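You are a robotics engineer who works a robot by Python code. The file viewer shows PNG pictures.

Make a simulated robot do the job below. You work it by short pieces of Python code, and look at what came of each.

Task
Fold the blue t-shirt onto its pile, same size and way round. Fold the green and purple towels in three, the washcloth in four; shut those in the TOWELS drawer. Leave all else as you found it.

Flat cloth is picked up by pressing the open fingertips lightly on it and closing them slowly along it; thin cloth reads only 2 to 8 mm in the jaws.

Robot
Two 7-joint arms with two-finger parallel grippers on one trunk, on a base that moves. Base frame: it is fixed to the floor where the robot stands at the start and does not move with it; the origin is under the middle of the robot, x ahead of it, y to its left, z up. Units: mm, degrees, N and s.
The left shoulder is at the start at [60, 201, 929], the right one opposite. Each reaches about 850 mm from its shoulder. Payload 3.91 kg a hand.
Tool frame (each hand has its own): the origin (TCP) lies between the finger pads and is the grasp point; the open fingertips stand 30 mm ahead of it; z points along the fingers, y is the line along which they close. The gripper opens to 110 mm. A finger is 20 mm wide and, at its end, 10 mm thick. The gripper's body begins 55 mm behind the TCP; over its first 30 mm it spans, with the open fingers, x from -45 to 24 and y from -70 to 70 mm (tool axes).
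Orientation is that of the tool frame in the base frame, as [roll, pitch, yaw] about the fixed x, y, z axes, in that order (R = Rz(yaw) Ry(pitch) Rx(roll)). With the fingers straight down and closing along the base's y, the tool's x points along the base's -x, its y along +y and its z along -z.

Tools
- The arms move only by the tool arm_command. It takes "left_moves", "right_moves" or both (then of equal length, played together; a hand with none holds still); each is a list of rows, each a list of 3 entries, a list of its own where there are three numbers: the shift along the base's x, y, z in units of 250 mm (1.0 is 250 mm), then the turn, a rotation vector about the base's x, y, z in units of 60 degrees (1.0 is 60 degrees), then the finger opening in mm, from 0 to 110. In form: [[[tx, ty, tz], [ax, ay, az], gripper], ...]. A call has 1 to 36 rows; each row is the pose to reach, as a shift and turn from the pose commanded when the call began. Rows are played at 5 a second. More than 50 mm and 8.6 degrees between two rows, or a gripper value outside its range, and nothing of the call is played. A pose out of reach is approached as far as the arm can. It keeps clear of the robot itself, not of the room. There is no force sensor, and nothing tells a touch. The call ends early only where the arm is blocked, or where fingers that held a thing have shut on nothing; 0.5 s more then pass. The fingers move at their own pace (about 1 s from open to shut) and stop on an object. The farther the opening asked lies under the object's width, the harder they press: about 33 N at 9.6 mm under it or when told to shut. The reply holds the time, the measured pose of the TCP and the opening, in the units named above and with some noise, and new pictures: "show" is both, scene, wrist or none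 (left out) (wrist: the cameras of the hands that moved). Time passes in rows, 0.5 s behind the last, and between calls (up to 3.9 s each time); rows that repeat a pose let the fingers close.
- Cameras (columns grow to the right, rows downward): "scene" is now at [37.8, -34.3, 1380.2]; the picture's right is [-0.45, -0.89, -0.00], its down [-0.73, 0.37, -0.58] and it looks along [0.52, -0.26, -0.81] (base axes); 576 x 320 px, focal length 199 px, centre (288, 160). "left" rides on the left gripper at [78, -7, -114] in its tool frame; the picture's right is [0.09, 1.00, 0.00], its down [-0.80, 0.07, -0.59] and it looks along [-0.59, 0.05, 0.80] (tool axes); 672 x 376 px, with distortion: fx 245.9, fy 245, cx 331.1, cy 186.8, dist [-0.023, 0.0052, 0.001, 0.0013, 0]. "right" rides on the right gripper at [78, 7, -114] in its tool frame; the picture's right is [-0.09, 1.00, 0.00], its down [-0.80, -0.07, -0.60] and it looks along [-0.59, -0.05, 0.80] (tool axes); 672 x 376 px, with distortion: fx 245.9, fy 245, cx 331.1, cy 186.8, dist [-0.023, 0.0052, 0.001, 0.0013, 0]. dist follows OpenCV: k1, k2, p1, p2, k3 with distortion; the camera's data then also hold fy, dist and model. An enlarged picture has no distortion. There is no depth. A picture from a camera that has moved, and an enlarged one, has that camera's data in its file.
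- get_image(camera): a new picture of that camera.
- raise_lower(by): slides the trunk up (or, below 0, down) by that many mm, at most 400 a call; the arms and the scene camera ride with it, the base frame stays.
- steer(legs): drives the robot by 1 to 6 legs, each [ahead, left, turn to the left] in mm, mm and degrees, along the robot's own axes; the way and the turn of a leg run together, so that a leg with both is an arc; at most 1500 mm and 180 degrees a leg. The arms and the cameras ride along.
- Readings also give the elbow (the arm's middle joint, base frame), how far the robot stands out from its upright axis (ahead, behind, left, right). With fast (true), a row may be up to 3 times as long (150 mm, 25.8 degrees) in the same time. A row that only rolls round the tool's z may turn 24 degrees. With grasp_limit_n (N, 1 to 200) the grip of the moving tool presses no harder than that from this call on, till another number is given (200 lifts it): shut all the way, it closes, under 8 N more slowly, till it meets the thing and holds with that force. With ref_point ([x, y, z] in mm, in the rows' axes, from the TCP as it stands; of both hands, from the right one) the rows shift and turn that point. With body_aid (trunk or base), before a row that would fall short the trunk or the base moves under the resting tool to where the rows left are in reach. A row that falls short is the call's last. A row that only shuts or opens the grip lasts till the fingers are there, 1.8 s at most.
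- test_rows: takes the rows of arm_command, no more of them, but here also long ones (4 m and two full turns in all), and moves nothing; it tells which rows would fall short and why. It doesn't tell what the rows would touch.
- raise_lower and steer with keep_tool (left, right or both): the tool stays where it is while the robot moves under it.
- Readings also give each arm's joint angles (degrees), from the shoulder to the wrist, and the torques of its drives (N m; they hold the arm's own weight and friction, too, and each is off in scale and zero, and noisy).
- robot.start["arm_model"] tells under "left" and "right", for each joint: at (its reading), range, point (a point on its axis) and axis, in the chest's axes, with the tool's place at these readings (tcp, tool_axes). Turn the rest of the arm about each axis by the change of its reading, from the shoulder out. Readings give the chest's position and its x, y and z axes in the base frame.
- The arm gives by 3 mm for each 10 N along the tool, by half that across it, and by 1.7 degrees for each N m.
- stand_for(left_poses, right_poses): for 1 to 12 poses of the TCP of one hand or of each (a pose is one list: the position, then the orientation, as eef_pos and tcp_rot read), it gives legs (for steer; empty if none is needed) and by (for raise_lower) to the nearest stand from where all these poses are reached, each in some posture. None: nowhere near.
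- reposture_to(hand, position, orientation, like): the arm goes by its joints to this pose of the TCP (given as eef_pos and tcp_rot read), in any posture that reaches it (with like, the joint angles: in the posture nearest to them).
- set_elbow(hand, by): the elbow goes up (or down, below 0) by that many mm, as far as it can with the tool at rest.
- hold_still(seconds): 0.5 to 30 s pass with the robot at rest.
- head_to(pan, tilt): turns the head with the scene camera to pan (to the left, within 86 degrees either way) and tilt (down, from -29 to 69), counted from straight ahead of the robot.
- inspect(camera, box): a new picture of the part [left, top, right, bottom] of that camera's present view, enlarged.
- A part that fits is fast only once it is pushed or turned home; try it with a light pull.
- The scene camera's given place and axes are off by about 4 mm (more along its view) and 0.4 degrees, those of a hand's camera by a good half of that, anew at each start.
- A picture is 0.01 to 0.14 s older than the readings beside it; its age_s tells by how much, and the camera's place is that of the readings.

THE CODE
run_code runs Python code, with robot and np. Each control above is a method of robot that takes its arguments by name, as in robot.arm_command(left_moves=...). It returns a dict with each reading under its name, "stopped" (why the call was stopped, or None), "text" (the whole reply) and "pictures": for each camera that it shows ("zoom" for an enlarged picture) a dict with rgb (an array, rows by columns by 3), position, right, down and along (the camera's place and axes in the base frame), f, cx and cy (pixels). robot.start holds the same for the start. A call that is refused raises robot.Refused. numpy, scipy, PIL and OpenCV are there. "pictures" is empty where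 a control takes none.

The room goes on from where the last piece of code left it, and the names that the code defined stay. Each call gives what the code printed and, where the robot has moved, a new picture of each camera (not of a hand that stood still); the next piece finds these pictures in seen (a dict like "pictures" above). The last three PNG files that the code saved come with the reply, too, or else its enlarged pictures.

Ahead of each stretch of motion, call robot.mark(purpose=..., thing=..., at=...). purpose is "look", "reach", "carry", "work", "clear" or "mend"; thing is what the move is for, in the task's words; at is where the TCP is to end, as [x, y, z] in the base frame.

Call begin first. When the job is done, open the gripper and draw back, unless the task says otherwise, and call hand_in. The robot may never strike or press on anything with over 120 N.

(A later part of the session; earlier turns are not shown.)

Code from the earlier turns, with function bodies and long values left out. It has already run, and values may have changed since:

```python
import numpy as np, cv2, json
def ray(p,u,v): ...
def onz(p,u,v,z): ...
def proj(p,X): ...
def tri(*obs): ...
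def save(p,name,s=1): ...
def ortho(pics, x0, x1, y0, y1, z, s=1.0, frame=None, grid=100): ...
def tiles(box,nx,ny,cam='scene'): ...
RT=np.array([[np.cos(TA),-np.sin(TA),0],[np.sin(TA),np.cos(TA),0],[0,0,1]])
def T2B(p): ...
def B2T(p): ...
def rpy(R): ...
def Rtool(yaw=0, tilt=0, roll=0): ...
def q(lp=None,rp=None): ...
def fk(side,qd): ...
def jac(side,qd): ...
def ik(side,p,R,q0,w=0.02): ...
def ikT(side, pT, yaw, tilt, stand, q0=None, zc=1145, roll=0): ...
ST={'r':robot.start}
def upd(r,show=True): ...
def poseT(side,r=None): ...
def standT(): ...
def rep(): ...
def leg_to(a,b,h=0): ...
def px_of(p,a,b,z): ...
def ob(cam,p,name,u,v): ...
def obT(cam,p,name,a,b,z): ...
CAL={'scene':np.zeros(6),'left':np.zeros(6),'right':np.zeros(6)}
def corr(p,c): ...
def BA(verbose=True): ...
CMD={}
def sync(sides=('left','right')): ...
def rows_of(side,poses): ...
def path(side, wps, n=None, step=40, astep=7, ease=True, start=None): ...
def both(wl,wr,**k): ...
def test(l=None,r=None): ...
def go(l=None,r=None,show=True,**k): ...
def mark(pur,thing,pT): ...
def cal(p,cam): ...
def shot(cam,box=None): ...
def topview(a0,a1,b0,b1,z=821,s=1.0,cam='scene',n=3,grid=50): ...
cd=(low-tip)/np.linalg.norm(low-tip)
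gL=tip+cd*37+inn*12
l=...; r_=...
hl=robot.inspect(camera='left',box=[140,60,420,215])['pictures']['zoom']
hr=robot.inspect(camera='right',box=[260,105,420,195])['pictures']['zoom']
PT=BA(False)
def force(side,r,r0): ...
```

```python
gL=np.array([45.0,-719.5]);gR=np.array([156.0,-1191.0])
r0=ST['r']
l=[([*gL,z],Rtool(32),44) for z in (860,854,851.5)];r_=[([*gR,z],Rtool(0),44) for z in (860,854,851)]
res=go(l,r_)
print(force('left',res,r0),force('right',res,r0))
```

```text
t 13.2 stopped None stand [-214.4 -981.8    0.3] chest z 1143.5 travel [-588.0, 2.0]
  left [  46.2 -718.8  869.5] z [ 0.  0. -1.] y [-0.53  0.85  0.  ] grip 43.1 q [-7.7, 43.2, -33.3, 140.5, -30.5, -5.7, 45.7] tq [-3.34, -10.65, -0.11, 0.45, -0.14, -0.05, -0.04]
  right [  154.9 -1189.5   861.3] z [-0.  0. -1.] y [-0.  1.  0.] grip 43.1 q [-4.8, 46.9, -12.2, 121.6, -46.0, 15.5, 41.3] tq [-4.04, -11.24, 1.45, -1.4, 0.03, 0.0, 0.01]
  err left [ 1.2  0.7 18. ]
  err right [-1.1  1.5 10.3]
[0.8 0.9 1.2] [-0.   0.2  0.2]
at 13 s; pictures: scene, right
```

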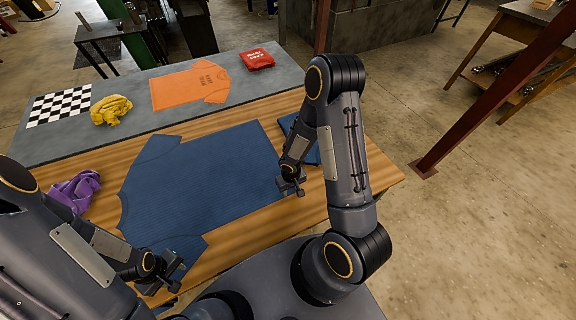

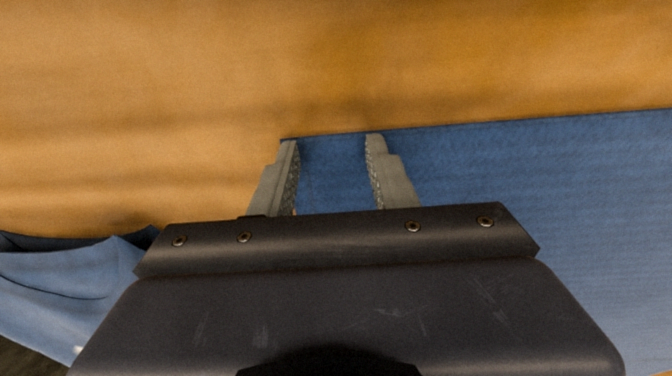

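```python
print(res['text']);print([k for k in res])
sync()
l=[([*gL,z],Rtool(32),44) for z in (860,854,849)];r_=[([*gR,z],Rtool(0),44) for z in (858,854,849)]
test(l,r_)
for da,db,yw,tl in [(0,0,32,0),(0,0,0,0),(0,0,15,0),(10,0,32,0),(0,0,32,-5),(0,0,32,5)]:
    print(da,db,yw,tl);test([([gL[0]+da,gL[1]+db,849],Rtool(yw,tl),44)])
```

```text
time: 13.2
left_eef_pos: [388.5, -657.2, 869.5]
left_tcp_rot: [180.0, 0.2, -162.2]
left_grip_width: 43.1
left_joint angles: [-7.7, 43.2, -33.3, 140.5, -30.5, -5.7, 45.7]
left_joint torques: [-3.34, -10.65, -0.11, 0.45, -0.14, -0.05, -0.04]
left_elbow: [412.0, -672.0, 1386.0]
left hand out of reach, approached as far as the arm can: row 1 (row 1: the arm would meet the robot's body; short by 9.0 mm and 0.0 degrees)
right_eef_pos: [378.4, -1140.2, 861.3]
right_tcp_rot: [179.9, -0.1, 165.9]
right_grip_width: 43.1
right_joint angles: [-4.8, 46.9, -12.2, 121.6, -46.0, 15.5, 41.3]
right_joint torques: [-4.04, -11.24, 1.45, -1.4, 0.03, 0.0, 0.01]
right_elbow: [302.0, -1178.0, 1368.0]
left joints allow a turn about the tool's z of: [0.0, -240.0]
right joints allow a turn about the tool's z of: [240.0, -240.0]
trunk travel left (down, up): [-588.0, 2.0]
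robot x, y, heading: [71.3, -848.2, -13.9]
stands out: [430.0, 290.0, 320.0, 320.0]
chest position: [71.1, -850.9, 1143.5]
chest axes: [[0.97, -0.2431, -0.0019], [0.2431, 0.97, -0.0001], [0.0018, -0.0004, 1.0]]
head pan, tilt: [-26.6, 54.4]
['stopped', 'text', 'time', 'left_eef_pos', 'left_tcp_rot', 'left_grip_width', 'left_joint angles', 'left_joint torques', 'left_elbow', 'left hand out of reach, approached as far as the arm can', 'right_eef_pos', 'right_tcp_rot', 'right_grip_width', 'right_joint angles', 'right_joint torques', 'right_elbow', "left joints allow a turn about the tool's z of", "right joints allow a turn about the tool's z of", 'trunk travel left (down, up)', 'robot x, y, heading', 'stands out', 'chest position', 'chest axes', 'head pan, tilt', 'pictures']
left hand would fall short: row 1, 2, 3 (row 1: the arm would meet the robot's body; short by 10.0 mm and 0.0 degrees; the last pose is in reach with the trunk moved by -50.0 mm; with body_aid the robot looks for a place from which the rows are in reach)
0 0 32 0
left hand would fall short: row 1 (row 1: the arm would meet the robot's body; short by 21.0 mm and 0.0 degrees; the last pose is in reach with the trunk moved by -50.0 mm; with body_aid the robot looks for a place from which the rows are in reach)
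0 0 0 0
left hand would fall short: row 1 (row 1: the arm would meet the robot's body; short by 20.0 mm and 32.0 degrees; another posture of the arm reaches the last pose; with body_aid the robot looks for a place from which the rows are in reach)
0 0 15 0
left hand would fall short: row 1 (row 1: the arm would meet the robot's body; short by 20.0 mm and 17.0 degrees; the last pose is in reach with the trunk moved by -50.0 mm; with body_aid the robot looks for a place from which the rows are in reach)
10 0 32 0
left hand would fall short: row 1 (row 1: the arm would meet the robot's body; short by 18.0 mm and 0.0 degrees; the last pose is in reach with the trunk moved by -50.0 mm; with body_aid the robot looks for a place from which the rows are in reach)
0 0 32 -5
every row is in reach
0 0 32 5
left hand would fall short: row 1 (row 1: the arm would meet the robot's body; short by 21.0 mm and 5.0 degrees; the last pose is in reach with the trunk moved by -50.0 mm; with body_aid the robot looks for a place from which the rows are in reach)
at 13 s; pictures: scene
```

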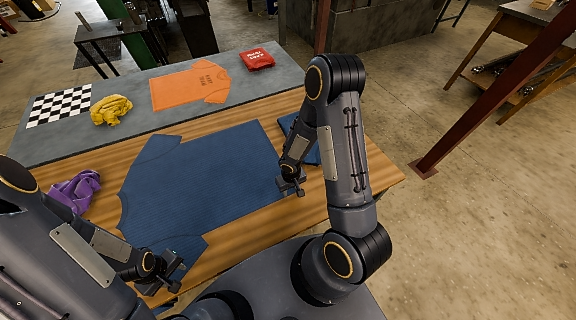

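```python
def go(l=None,r=None,show=True,**k):
    n=max(len(l or []),len(r or []))
    if l and len(l)<n: l=l+[l[-1]]*(n-len(l))
    if r and len(r)<n: r=r+[r[-1]]*(n-len(r))
    for i in range(0,n,36):
        kw=dict(k)
        if l: kw['left_moves']=rows_of('left',l[i:i+36])
        if r: kw['right_moves']=rows_of('right',r[i:i+36])
        res=robot.arm_command(**kw);ST['r']=res
        if l: x=l[i:i+36][-1];CMD['left']=(np.array(x[0],float),x[1],x[2])
        if r: x=r[i:i+36][-1];CMD['right']=(np.array(x[0],float),x[1],x[2])
        odd=[ln for ln in res['text'].split('\n') if ln.split(':')[0] not in robot.start and 'joints allow' not in ln]
        if odd: print('NOTE',odd)
        if res['stopped'] or any('out of reach' in x for x in odd):
            print('STOPPED',res['stopped']);sync();ST['bad']=True;rep();raise RuntimeError('move ended early')
    if show:
        rep()
        print('  err',*[(poseT(s)[0]-CMD[s][0]).round(1) for s in ('left','right')])
    return res
def TP(tipT,R,g): # pose from the fingertips' place
    return (np.array(tipT,float)-30*(RT.T@R)[:,2],R,g)
def tipof(side,cmd=True):
    p,R=(CMD[side][:2] if cmd else poseT(side));return p+30*(RT.T@R)[:,2]
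def ok(l=None,r=None):
    n=max(len(l or []),len(r or []))
    if l and len(l)<n: l=l+[l[-1]]*(n-len(l))
    if r and len(r)<n: r=r+[r[-1]]*(n-len(r))
    if n>36:
        idx=np.unique(np.linspace(0,n-1,36).round().astype(int))
        l=[l[i] for i in idx] if l else l; r=[r[i] for i in idx] if r else r
    return test(l,r).startswith('every row')
r0=ST['r']
l=[TP([*gL,z],Rtool(32,t),44) for z,t in ((833,-6),(826,-7),(822,-7))];r_=[TP([*gR,z],Rtool(0),44) for z in (827,823,821)]
if ok(l,r_):
    res=go(l,r_)
    print(force('left',res,r0),force('right',res,r0))
```

```text
every row is in reach
t 14.2 stopped None stand [-214.4 -981.8    0.3] chest z 1143.7 travel [-588.0, 2.0]
  left [  47.3 -717.4  853.3] z [-0.1  -0.07 -0.99] y [-0.53  0.85 -0.  ] grip 43.1 q [5.3, 43.1, -21.7, 134.6, -32.9, 4.7, 44.2] tq [-4.55, -10.72, 0.14, 1.28, -0.14, 0.01, 0.0]
  right [  156.2 -1190.8   852.3] z [ 0.  0. -1.] y [-0.  1. -0.] grip 43.0 q [-4.9, 48.8, -13.3, 120.8, -46.5, 13.9, 41.7] tq [-3.73, -10.25, 0.55, -0.64, -0.04, 0.0, 0.06]
  err [-0.8  0.2  1.5] [0.2 0.2 1.3]
[-0.6 -2.2  3.2] [-1.1 -0.9 -2.5]
at 14 s; pictures: scene, right, left
```

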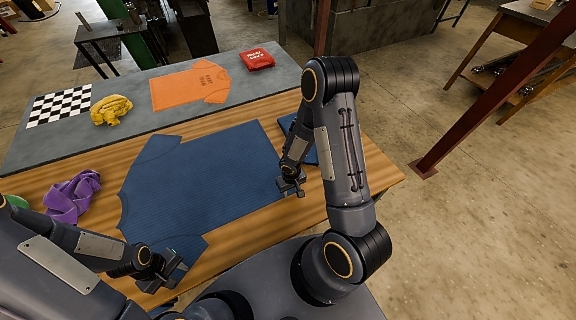

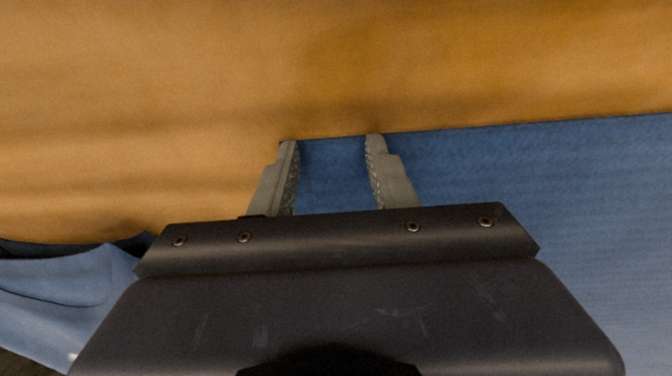

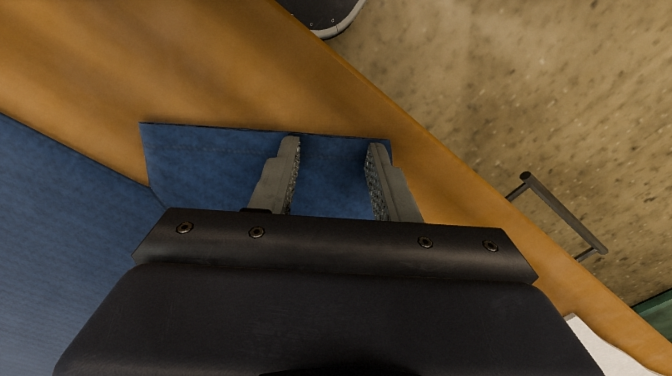

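```python
r1=ST['r']
l=[TP([*gL,820],Rtool(32,-7),44)];r_=[TP([*gR,819.5],Rtool(0),44)]
res=go(l,r_)
print(force('left',res,r1),force('right',res,r1),force('right',res,r0))
```

```text
t 14.4 stopped None stand [-214.4 -981.8    0.3] chest z 1143.7 travel [-588.0, 2.0]
  left [  47.4 -717.3  852.9] z [-0.1  -0.07 -0.99] y [-0.53  0.85 -0.  ] grip 43.1 q [5.4, 43.2, -21.7, 134.5, -32.9, 4.6, 44.2] tq [-2.22, -9.31, -0.1, 0.27, -0.24, 0.28, -0.08]
  right [  156.2 -1190.9   852.1] z [ 0.  0. -1.] y [-0.  1. -0.] grip 43.0 q [-5.0, 48.8, -13.4, 120.8, -46.5, 13.8, 41.8] tq [-3.26, -8.64, 0.28, -1.21, -0.07, 0.04, 0.06]
  err [-0.7  0.3  3.1] [0.2 0.1 2.6]
[  0.    2.7 -10.1] [ 1.7 -0.1 -6.9] [ 0.6 -1.  -9.4]
at 15 s; pictures: scene
```

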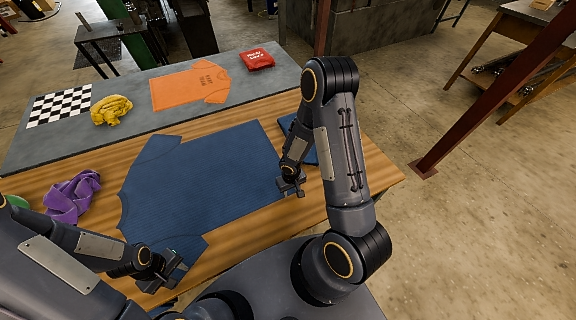

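```python
mark('work','blue t-shirt',[*gL,851])
gs=[38,32,26,20,14,0]
l=[TP([*(gL+cd*(44-max(g,4))*0.25),820.7],Rtool(32,-7),g) for g in gs]
r_=[TP([gR[0],gR[1]+(44-max(g,4))*0.5,820.2],Rtool(0),g) for g in gs]
l+=[l[-1]];r_+=[r_[-1]]
res=go(l,r_)
save(shot('left',[220,90,440,215]),'a.png',2);save(shot('right',[220,90,440,215]),'b.png',2)
```

```text
t 16.5 stopped None stand [-214.4 -981.8    0.3] chest z 1143.5 travel [-588.0, 2.0]
  left [  52.7 -725.   853. ] z [-0.1  -0.06 -0.99] y [-0.53  0.85 -0.  ] grip 5.5 q [3.4, 43.9, -21.4, 134.0, -31.8, 5.1, 45.3] tq [-3.01, -10.03, 1.23, -0.22, -0.14, -0.34, -0.08]
  right [  156.7 -1170.9   852.2] z [ 0.   -0.01 -1.  ] y [ 0.    1.   -0.01] grip 4.3 q [-9.2, 50.3, -13.9, 120.6, -45.2, 13.9, 44.7] tq [-3.37, -8.63, 1.16, -1.21, 0.05, -0.22, 0.01]
  err [-0.7  1.   2.5] [0.7 0.1 2. ]
at 17 s; pictures: scene, right, left, a.png, b.png
```

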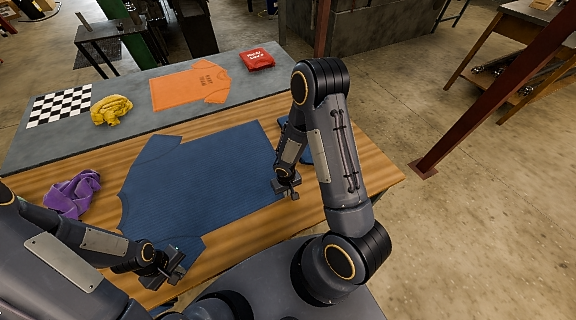

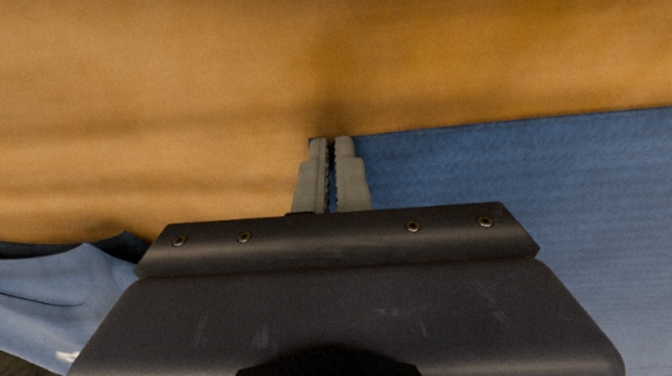

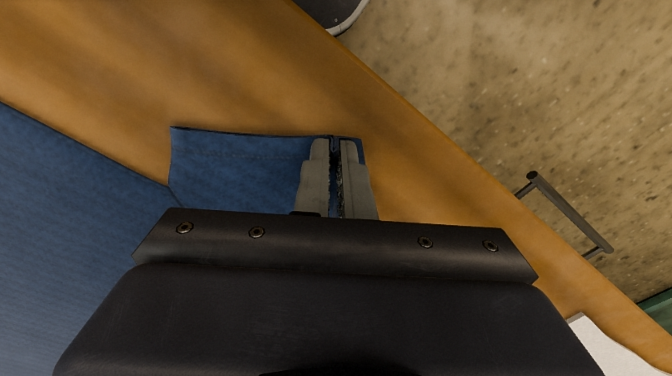

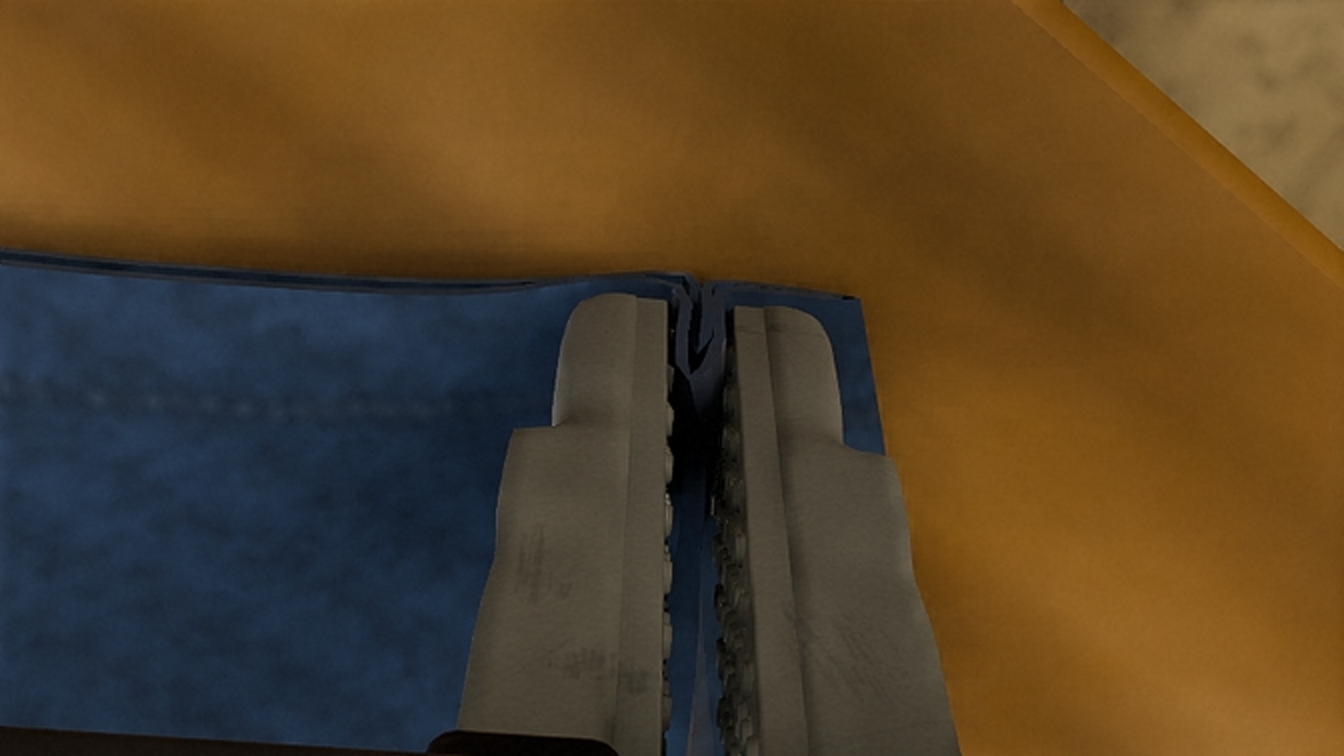

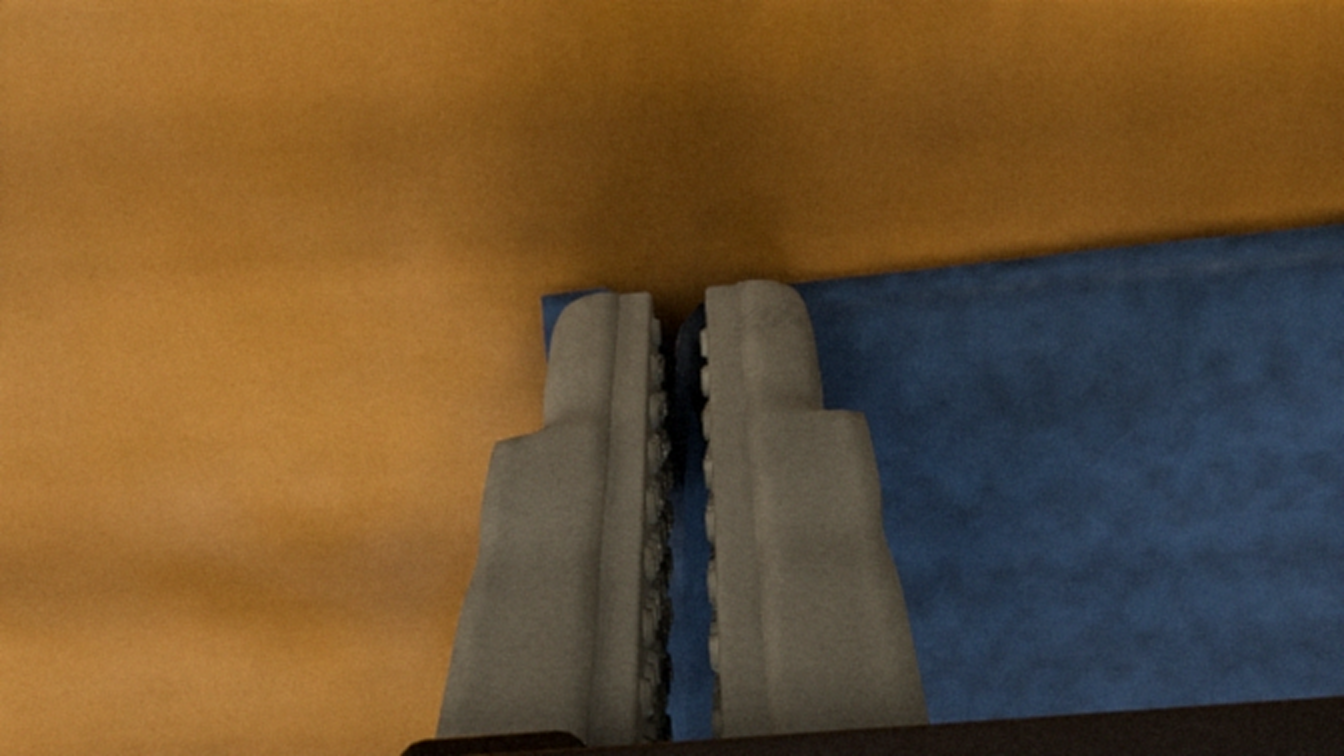

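```python
def arcpt(p0,p1,th,hf=0.85,zend=None):
    p0=np.array(p0,float);p1=np.array(p1,float);R=np.linalg.norm((p1-p0)[:2])/2
    u=(1-np.cos(th))/2
    return p0+(p1-p0)*u+np.array([0,0,hf*R*np.sin(th)])
pL0=tipof('left');pR0=tipof('right');print(pL0,pR0)
pL1=np.array([442,pL0[1],836]);pR1=np.array([334,pR0[1]-2,834])
N=20
ths=np.pi*np.arange(1,N+1)/N
L_=[TP(arcpt(pL0,pL1,t,0.85),Rtool(32-64*t/np.pi,-7+7*t/np.pi),0) for t in ths]
R_=[TP(arcpt(pR0,pR1,t,0.85),Rtool(0,-35*t/np.pi),0) for t in ths]
if ok(L_,R_):
    mark('work','blue t-shirt',L_[-1][0])
    go(L_[:12],R_[:12])
    save(shot('scene',[90,90,330,300]),'a.png',2)
```

```text
[  50.31196389 -727.97248721  820.7       ] [  156.  -1171.    820.2]
every row is in reach
t 19.4 stopped None stand [-214.4 -981.8    0.3] chest z 1143.4 travel [-588.0, 2.0]
  left [ 307.7 -727.2 1019.3] z [-0.05  0.   -1.  ] y [ 0.11  0.99 -0.  ] grip 5.0 q [2.8, 38.5, 0.1, 84.3, -23.5, 61.5, 3.5] tq [-4.72, -15.83, 3.02, -4.23, 0.02, -0.15, -0.09]
  right [  283.5 -1172.1   928.9] z [-0.36 -0.   -0.93] y [-0.  1. -0.] grip 4.3 q [3.5, 56.3, 6.6, 76.9, -25.1, 71.5, 18.4] tq [-5.77, -15.86, 2.83, -3.84, 0.05, 0.31, 0.07]
  err [-0.4  0.9  0.3] [ 0.2  0.2 -0.3]
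at 20 s; pictures: scene, right, left, a.png
```

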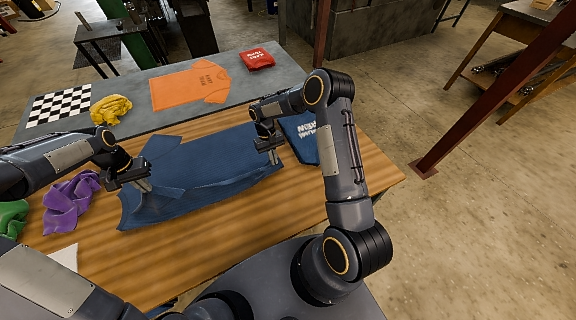

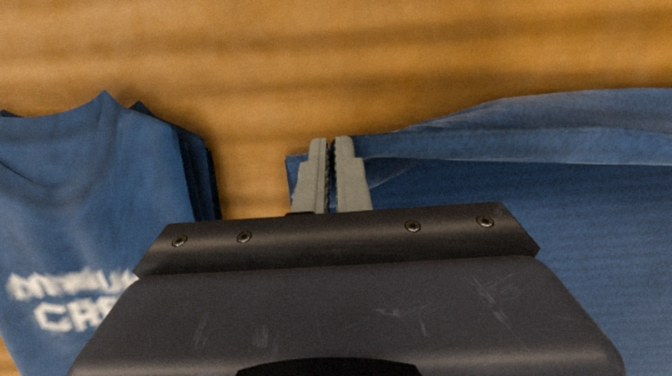

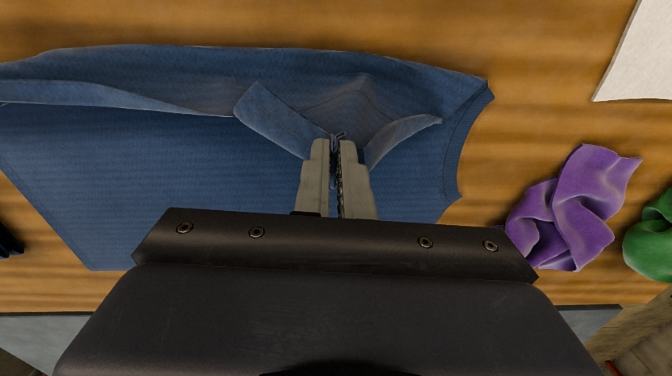

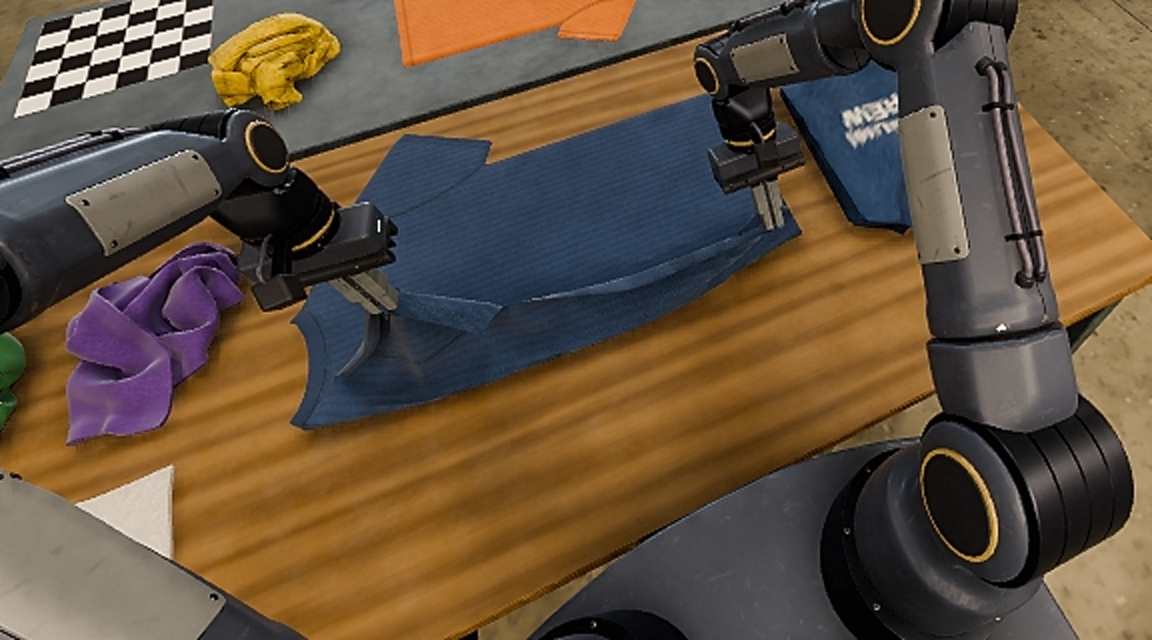

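```python
go(L_[12:],R_[12:])
save(topview(100,850,-1350,-450,s=1.3),'a.png')
save(shot('scene',[100,110,300,240]),'b.png',2)
```

```text
t 23.2 stopped None stand [-214.4 -981.8    0.3] chest z 1143.6 travel [-588.0, 2.0]
  left [ 441.1 -727.9  866.9] z [-0.01  0.   -1.  ] y [ 0.53  0.85 -0.  ] grip 3.8 q [9.1, 73.3, 5.7, 44.4, -28.8, 62.8, -26.2] tq [-7.23, -19.96, 2.07, -4.24, -0.01, -0.01, -0.26]
  right [  351.9 -1172.6   858.6] z [-0.57 -0.01 -0.82] y [ 0.    1.   -0.01] grip 4.2 q [3.7, 87.2, 5.0, 27.1, -23.1, 101.3, 7.5] tq [-6.29, -17.6, 1.46, -4.35, 0.06, 0.4, 0.01]
  err [-0.9  0.   0.9] [0.7 0.4 0. ]
at 23 s; pictures: scene, right, left, a.png, b.png
```

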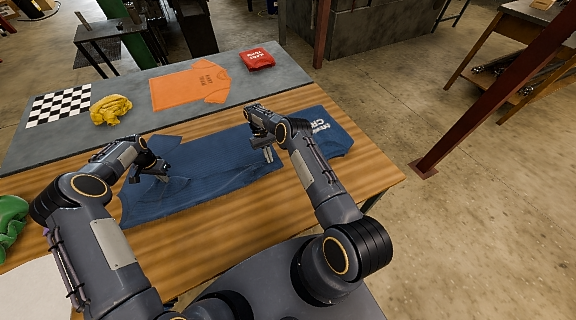

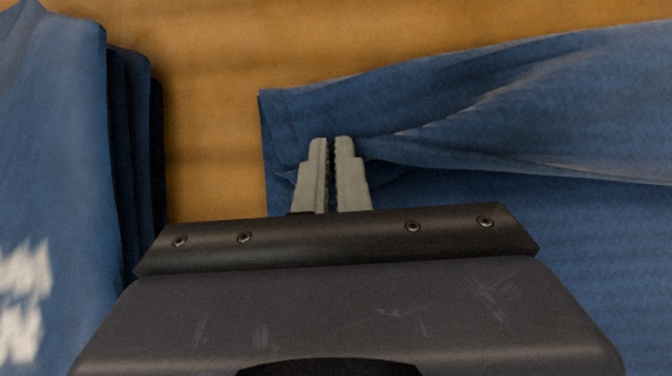

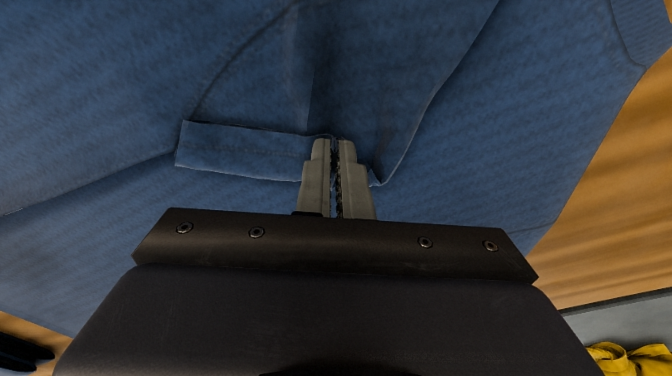

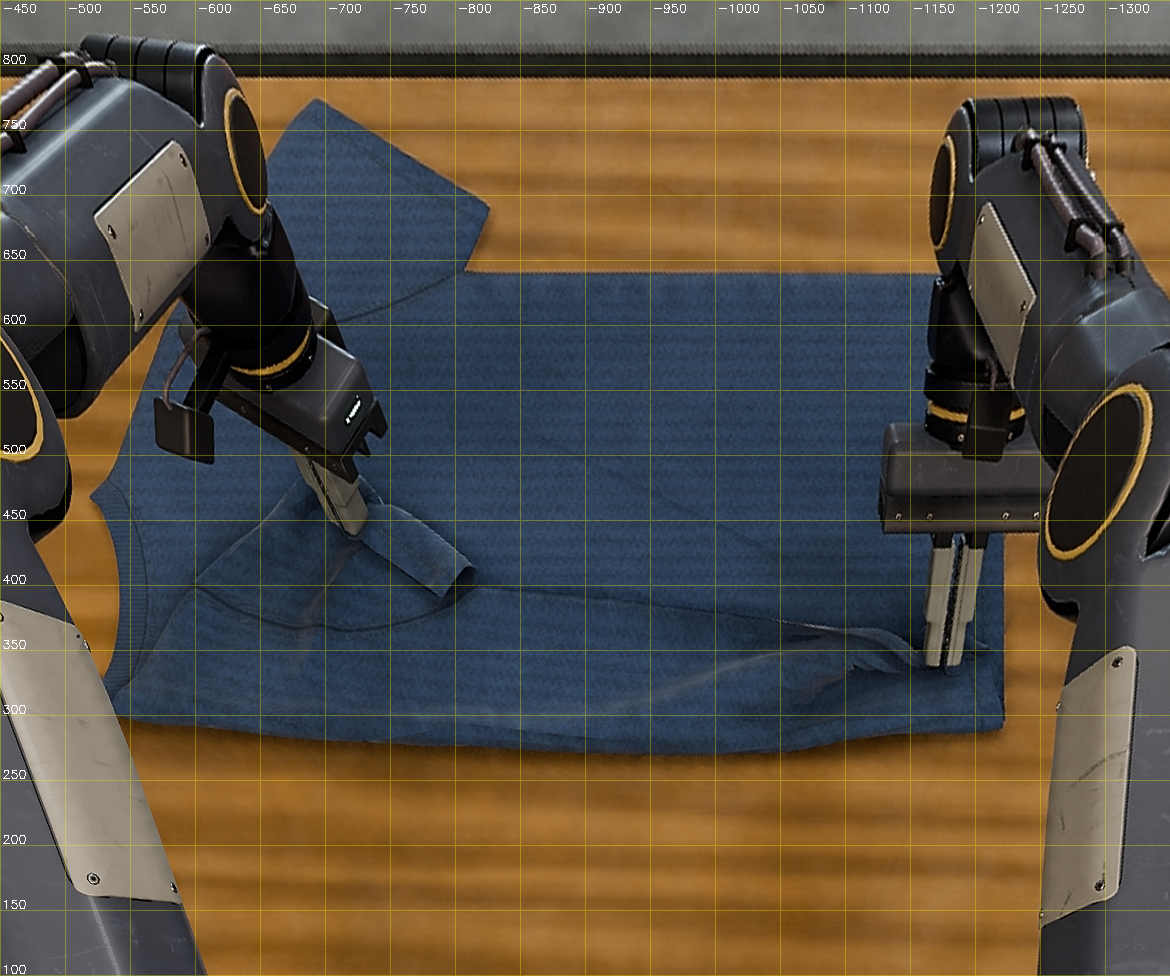

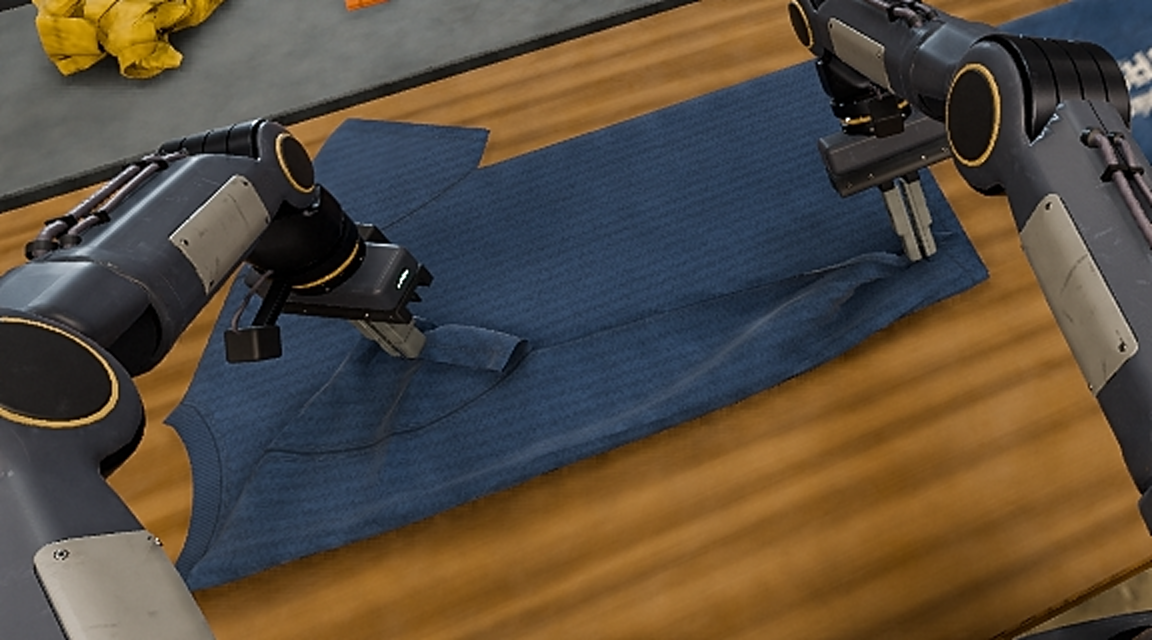

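```python
save(shot('right',[230,60,520,220]),'a.png',2)
save(shot('scene',[235,135,290,180]),'b.png',2)
save(shot('scene',[135,160,205,205]),'c.png',2)
```

```text
at 23 s; pictures: a.png, b.png, c.png
```

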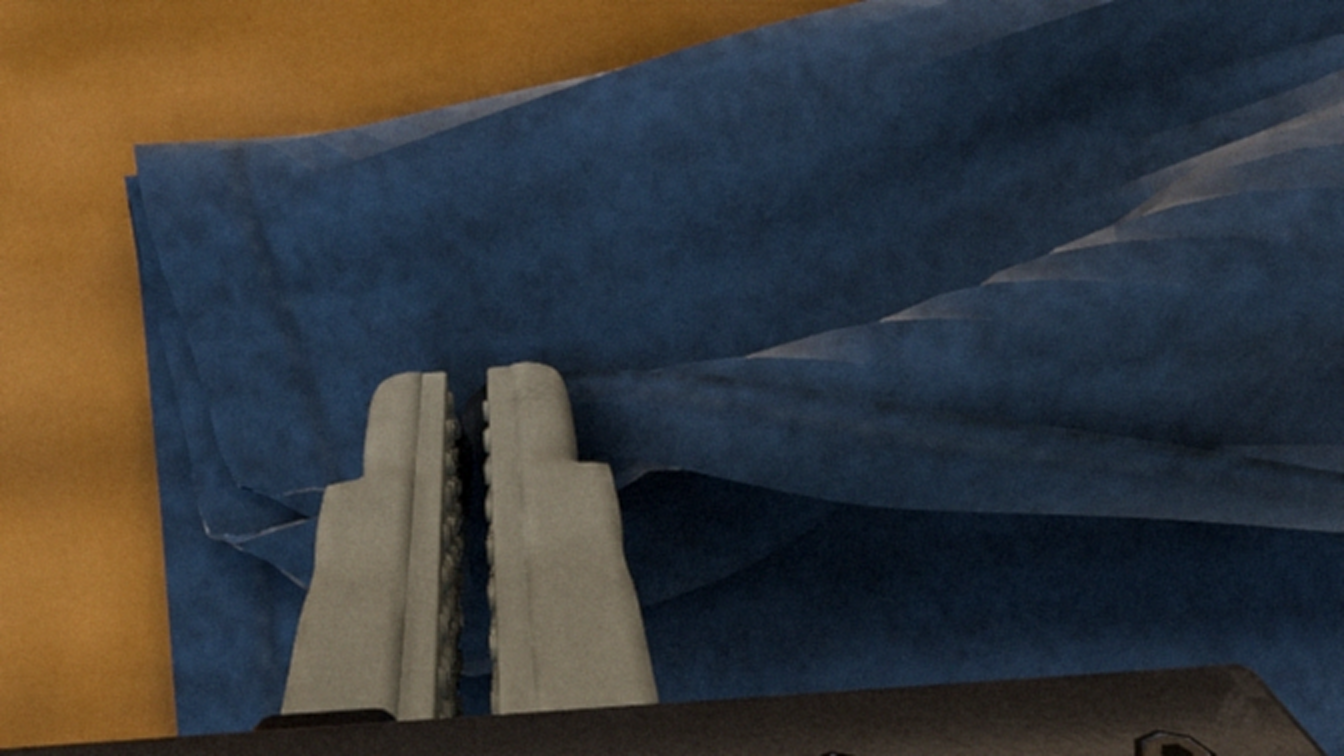

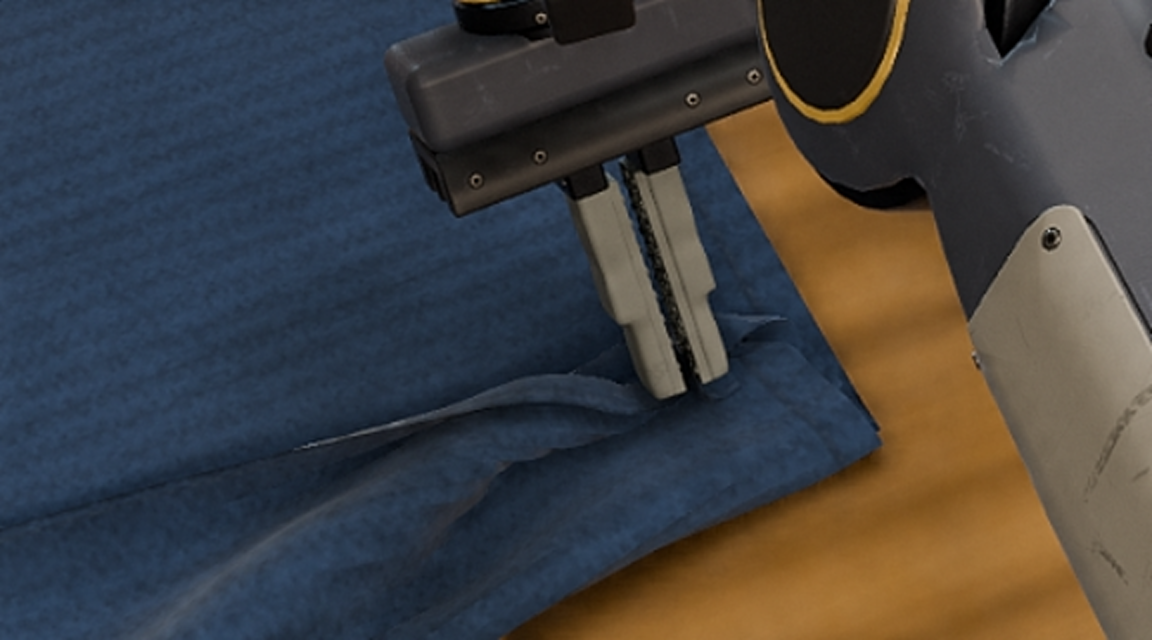

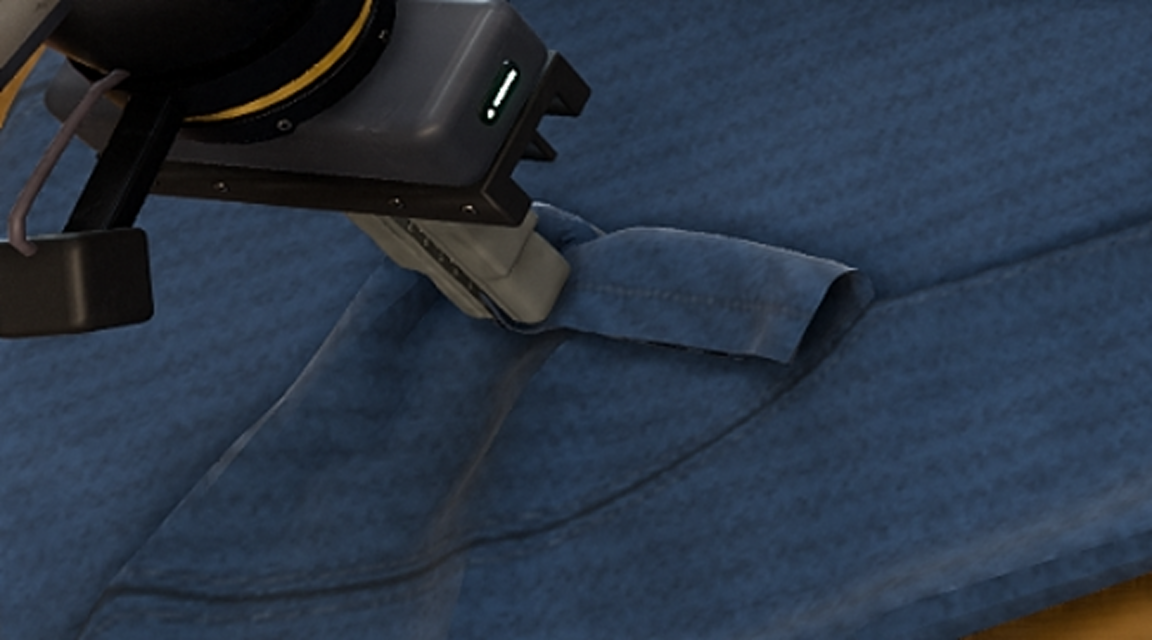

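```python
wl=[TP([350,-715,935],Rtool(-20,0),0),TP([280,-705,985],Rtool(-5,0),0),TP([212,-702,992],Rtool(5,0),0)]
wr=[TP([295,-1174,880],Rtool(0,-30),0),TP([250,-1176,893],Rtool(0,-25),0),TP([208,-1178,890],Rtool(0,-22),0)]
l,r_=both(wl,wr,step=30)
if ok(l,r_):
    mark('mend','blue t-shirt',l[-1][0]);go(l,r_)
    save(topview(100,850,-1350,-450,s=1.3),'a.png')
```

```text
every row is in reach
t 25.8 stopped None stand [-214.4 -981.8    0.3] chest z 1143.9 travel [-588.0, 2.0]
  left [ 211.5 -702.6 1022.2] z [-0.  0. -1.] y [-0.08  1.    0.  ] grip 3.8 q [3.7, 23.3, -4.2, 107.7, -24.5, 49.2, 13.2] tq [-3.62, -12.1, 2.14, -4.02, -0.1, -0.02, -0.05]
  right [  219.4 -1177.6   917.3] z [-0.38 -0.   -0.93] y [-0.  1. -0.] grip 4.2 q [4.9, 51.0, 6.1, 92.2, -26.3, 63.2, 21.3] tq [-4.9, -13.95, 2.98, -3.13, 0.13, 0.51, -0.02]
  err [-0.5 -0.6  0.2] [ 0.1  0.4 -0.5]
at 27 s; pictures: scene, right, left, a.png
```

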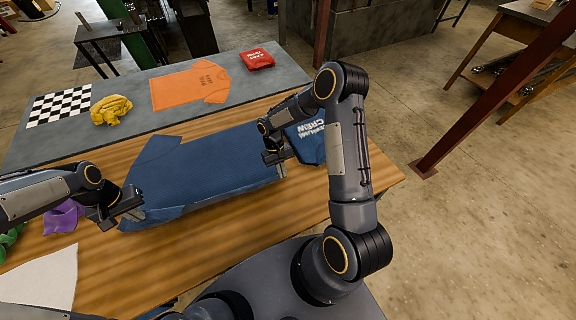

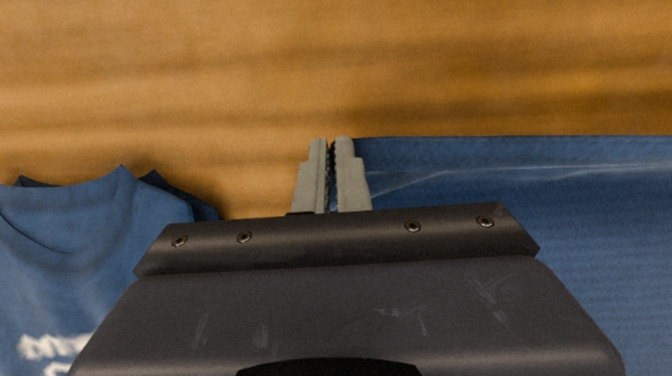

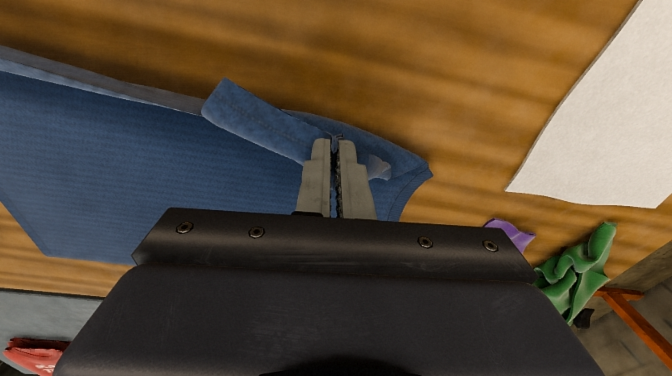

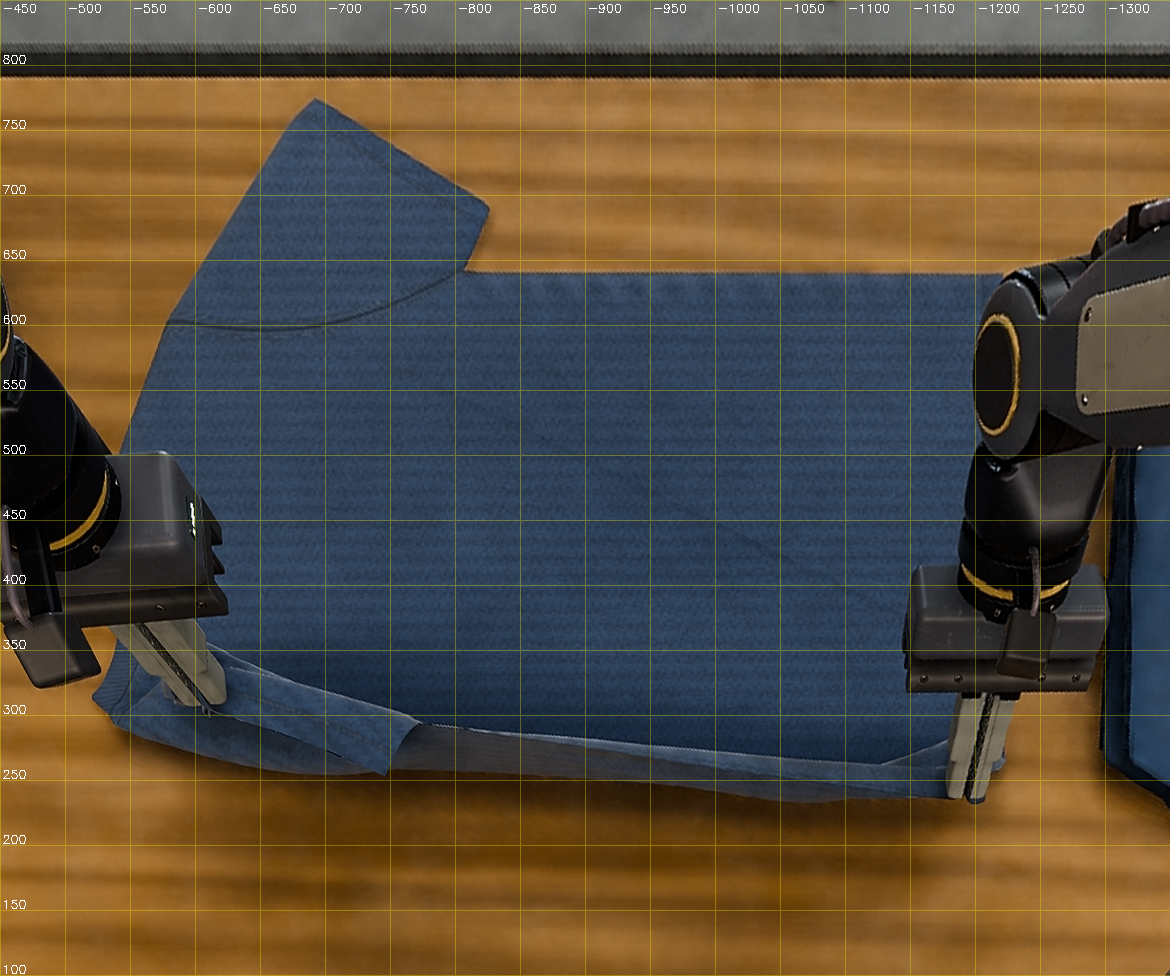

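```python
wl=[TP([290,-688,935],Rtool(-12,-5),0),TP([388,-684,840],Rtool(-32,-8),0)]
wr=[TP([245,-1178,882],Rtool(0,-35),0),TP([276,-1178,855],Rtool(0,-44),0)]
l,r_=both(wl,wr,step=25)
if ok(l,r_):
    mark('work','blue t-shirt',l[-1][0]);go(l,r_)
    save(topview(100,850,-1350,-450,s=1.3),'a.png')
```

```text
every row is in reach
t 29.6 stopped None stand [-214.4 -981.8    0.3] chest z 1143.8 travel [-588.0, 2.0]
  left [ 390.6 -686.5  870.6] z [-0.12  0.07 -0.99] y [ 0.53  0.85 -0.  ] grip 3.8 q [11.1, 67.6, 2.9, 54.5, -31.1, 64.3, -25.3] tq [-5.77, -20.33, 1.62, -4.3, -0.49, -0.02, -0.21]
  right [  296.6 -1177.7   876. ] z [-0.69 -0.   -0.72] y [ 0.  1. -0.] grip 4.3 q [5.1, 79.8, 5.0, 44.0, -21.3, 101.2, 10.5] tq [-6.06, -18.28, 1.86, -3.99, -0.05, 0.8, 0.01]
  err [-0.9 -0.2  0.9] [-0.3  0.3 -0.6]
at 30 s; pictures: scene, right, left, a.png
```

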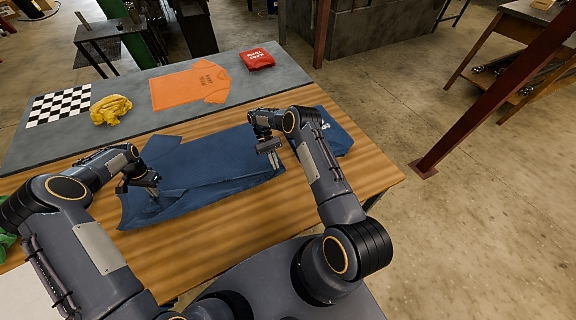

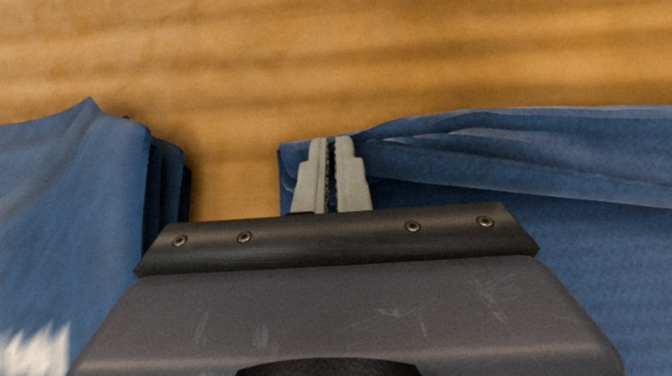

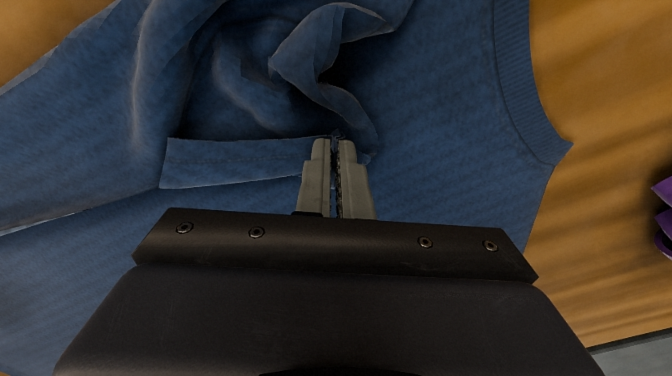

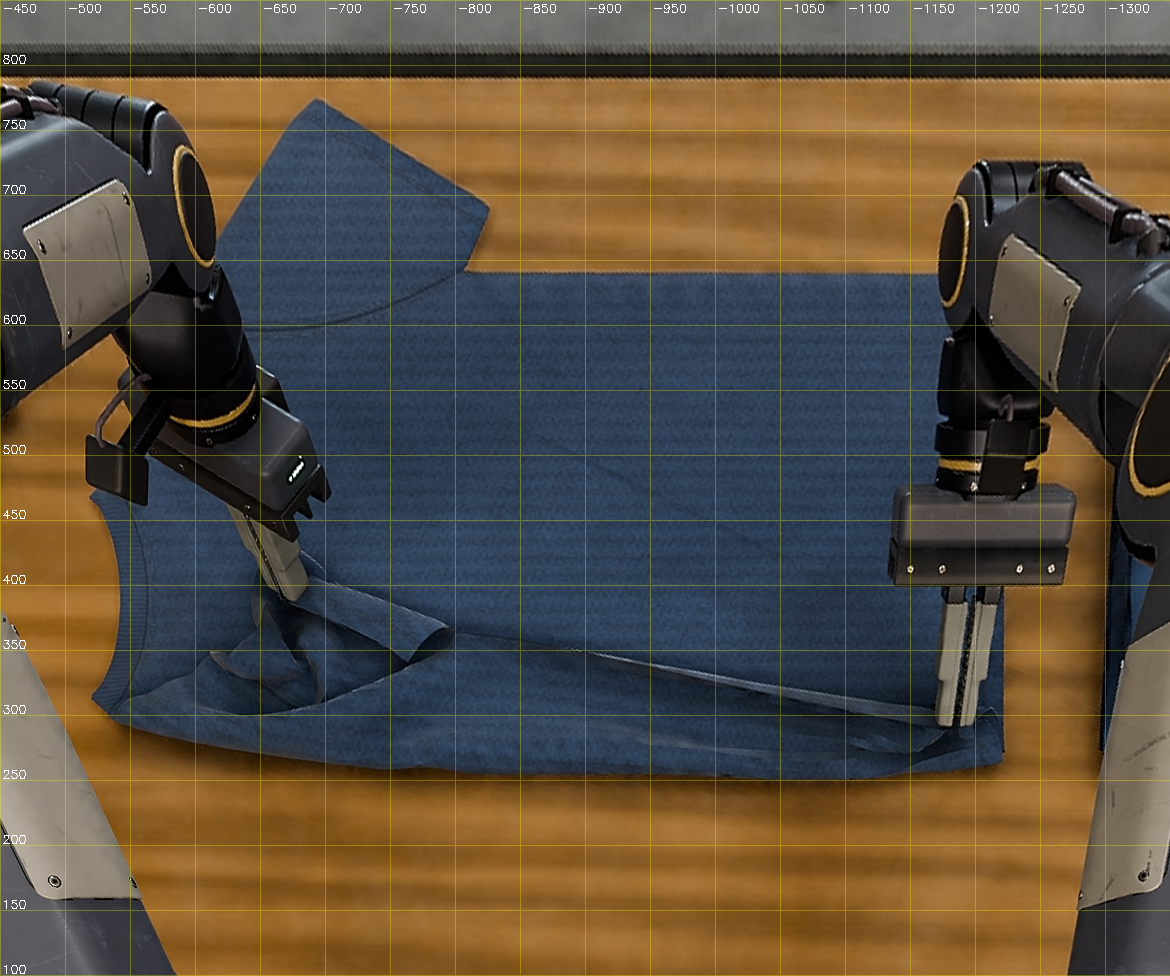

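```python
def flap(af,Lf,b,th,yaw,tilt,sg=1,zb=823,loss=20,zend=14,arm=35):
    # pose of the hand for a flap of length Lf hinged on a=af, at angle th (deg); sg=+1 folds toward +a
    t=np.radians(th);Le=Lf-loss*th/180
    E=np.array([af-sg*Le*np.cos(t),b,zb+Le*np.sin(t)+zend*(th/180)**2])
    R=Rtool(yaw,tilt);d=-(RT.T@R)[:,0]*sg
    return TP(E-arm*d,R,0)
def Lp(th): return flap(254,179,-698,th,np.interp(th,[0,180],[32,-32]),np.interp(th,[0,180],[-7,-8]))
def Rp(th): return flap(254,63,-1177,th,0,np.interp(th,[0,180],[0,-44]),loss=15,zend=8)
print([Lp(t)[0].round() for t in (180,135,90,45)],[Rp(t)[0].round() for t in (180,135,90,45)])
ths=[168,156,144,132,120,108,96,84,72,60,50,42]
l=[Lp(t) for t in ths];r_=[Rp(t) for t in ths]
if ok(l,r_):
    mark('mend','blue t-shirt',l[-1][0]);go(l,r_)
    save(topview(100,850,-1350,-450,s=1.3),'a.png')
```

```text
[array([ 387., -682.,  872.]), array([ 341., -690.,  981.]), array([ 223., -698., 1030.]), array([ 101., -707.,  981.])] [array([  298., -1177.,   877.]), array([  278., -1177.,   908.]), array([  233., -1177.,   921.]), array([  183., -1177.,   902.])]
every row is in reach
t 33.2 stopped None stand [-214.4 -981.8    0.3] chest z 1143.9 travel [-588.0, 2.0]
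  left [  94.9 -706.8  974.9] z [-0.12 -0.04 -0.99] y [-0.3   0.96 -0.  ] grip 3.6 q [5.9, 18.8, -8.8, 127.4, -26.0, 39.4, 25.0] tq [-2.49, -9.04, 1.38, -2.58, -0.08, 0.24, -0.03]
  right [  180.4 -1177.3   898.6] z [-0.18 -0.   -0.98] y [ 0.  1. -0.] grip 4.2 q [2.9, 44.9, 2.3, 110.0, -34.2, 41.0, 30.0] tq [-4.19, -11.9, 2.39, -2.6, 0.04, 0.27, 0.01]
  err [0.  0.3 0.3] [-0.3 -0.3 -0.4]
at 33 s; pictures: scene, right, left, a.png
```

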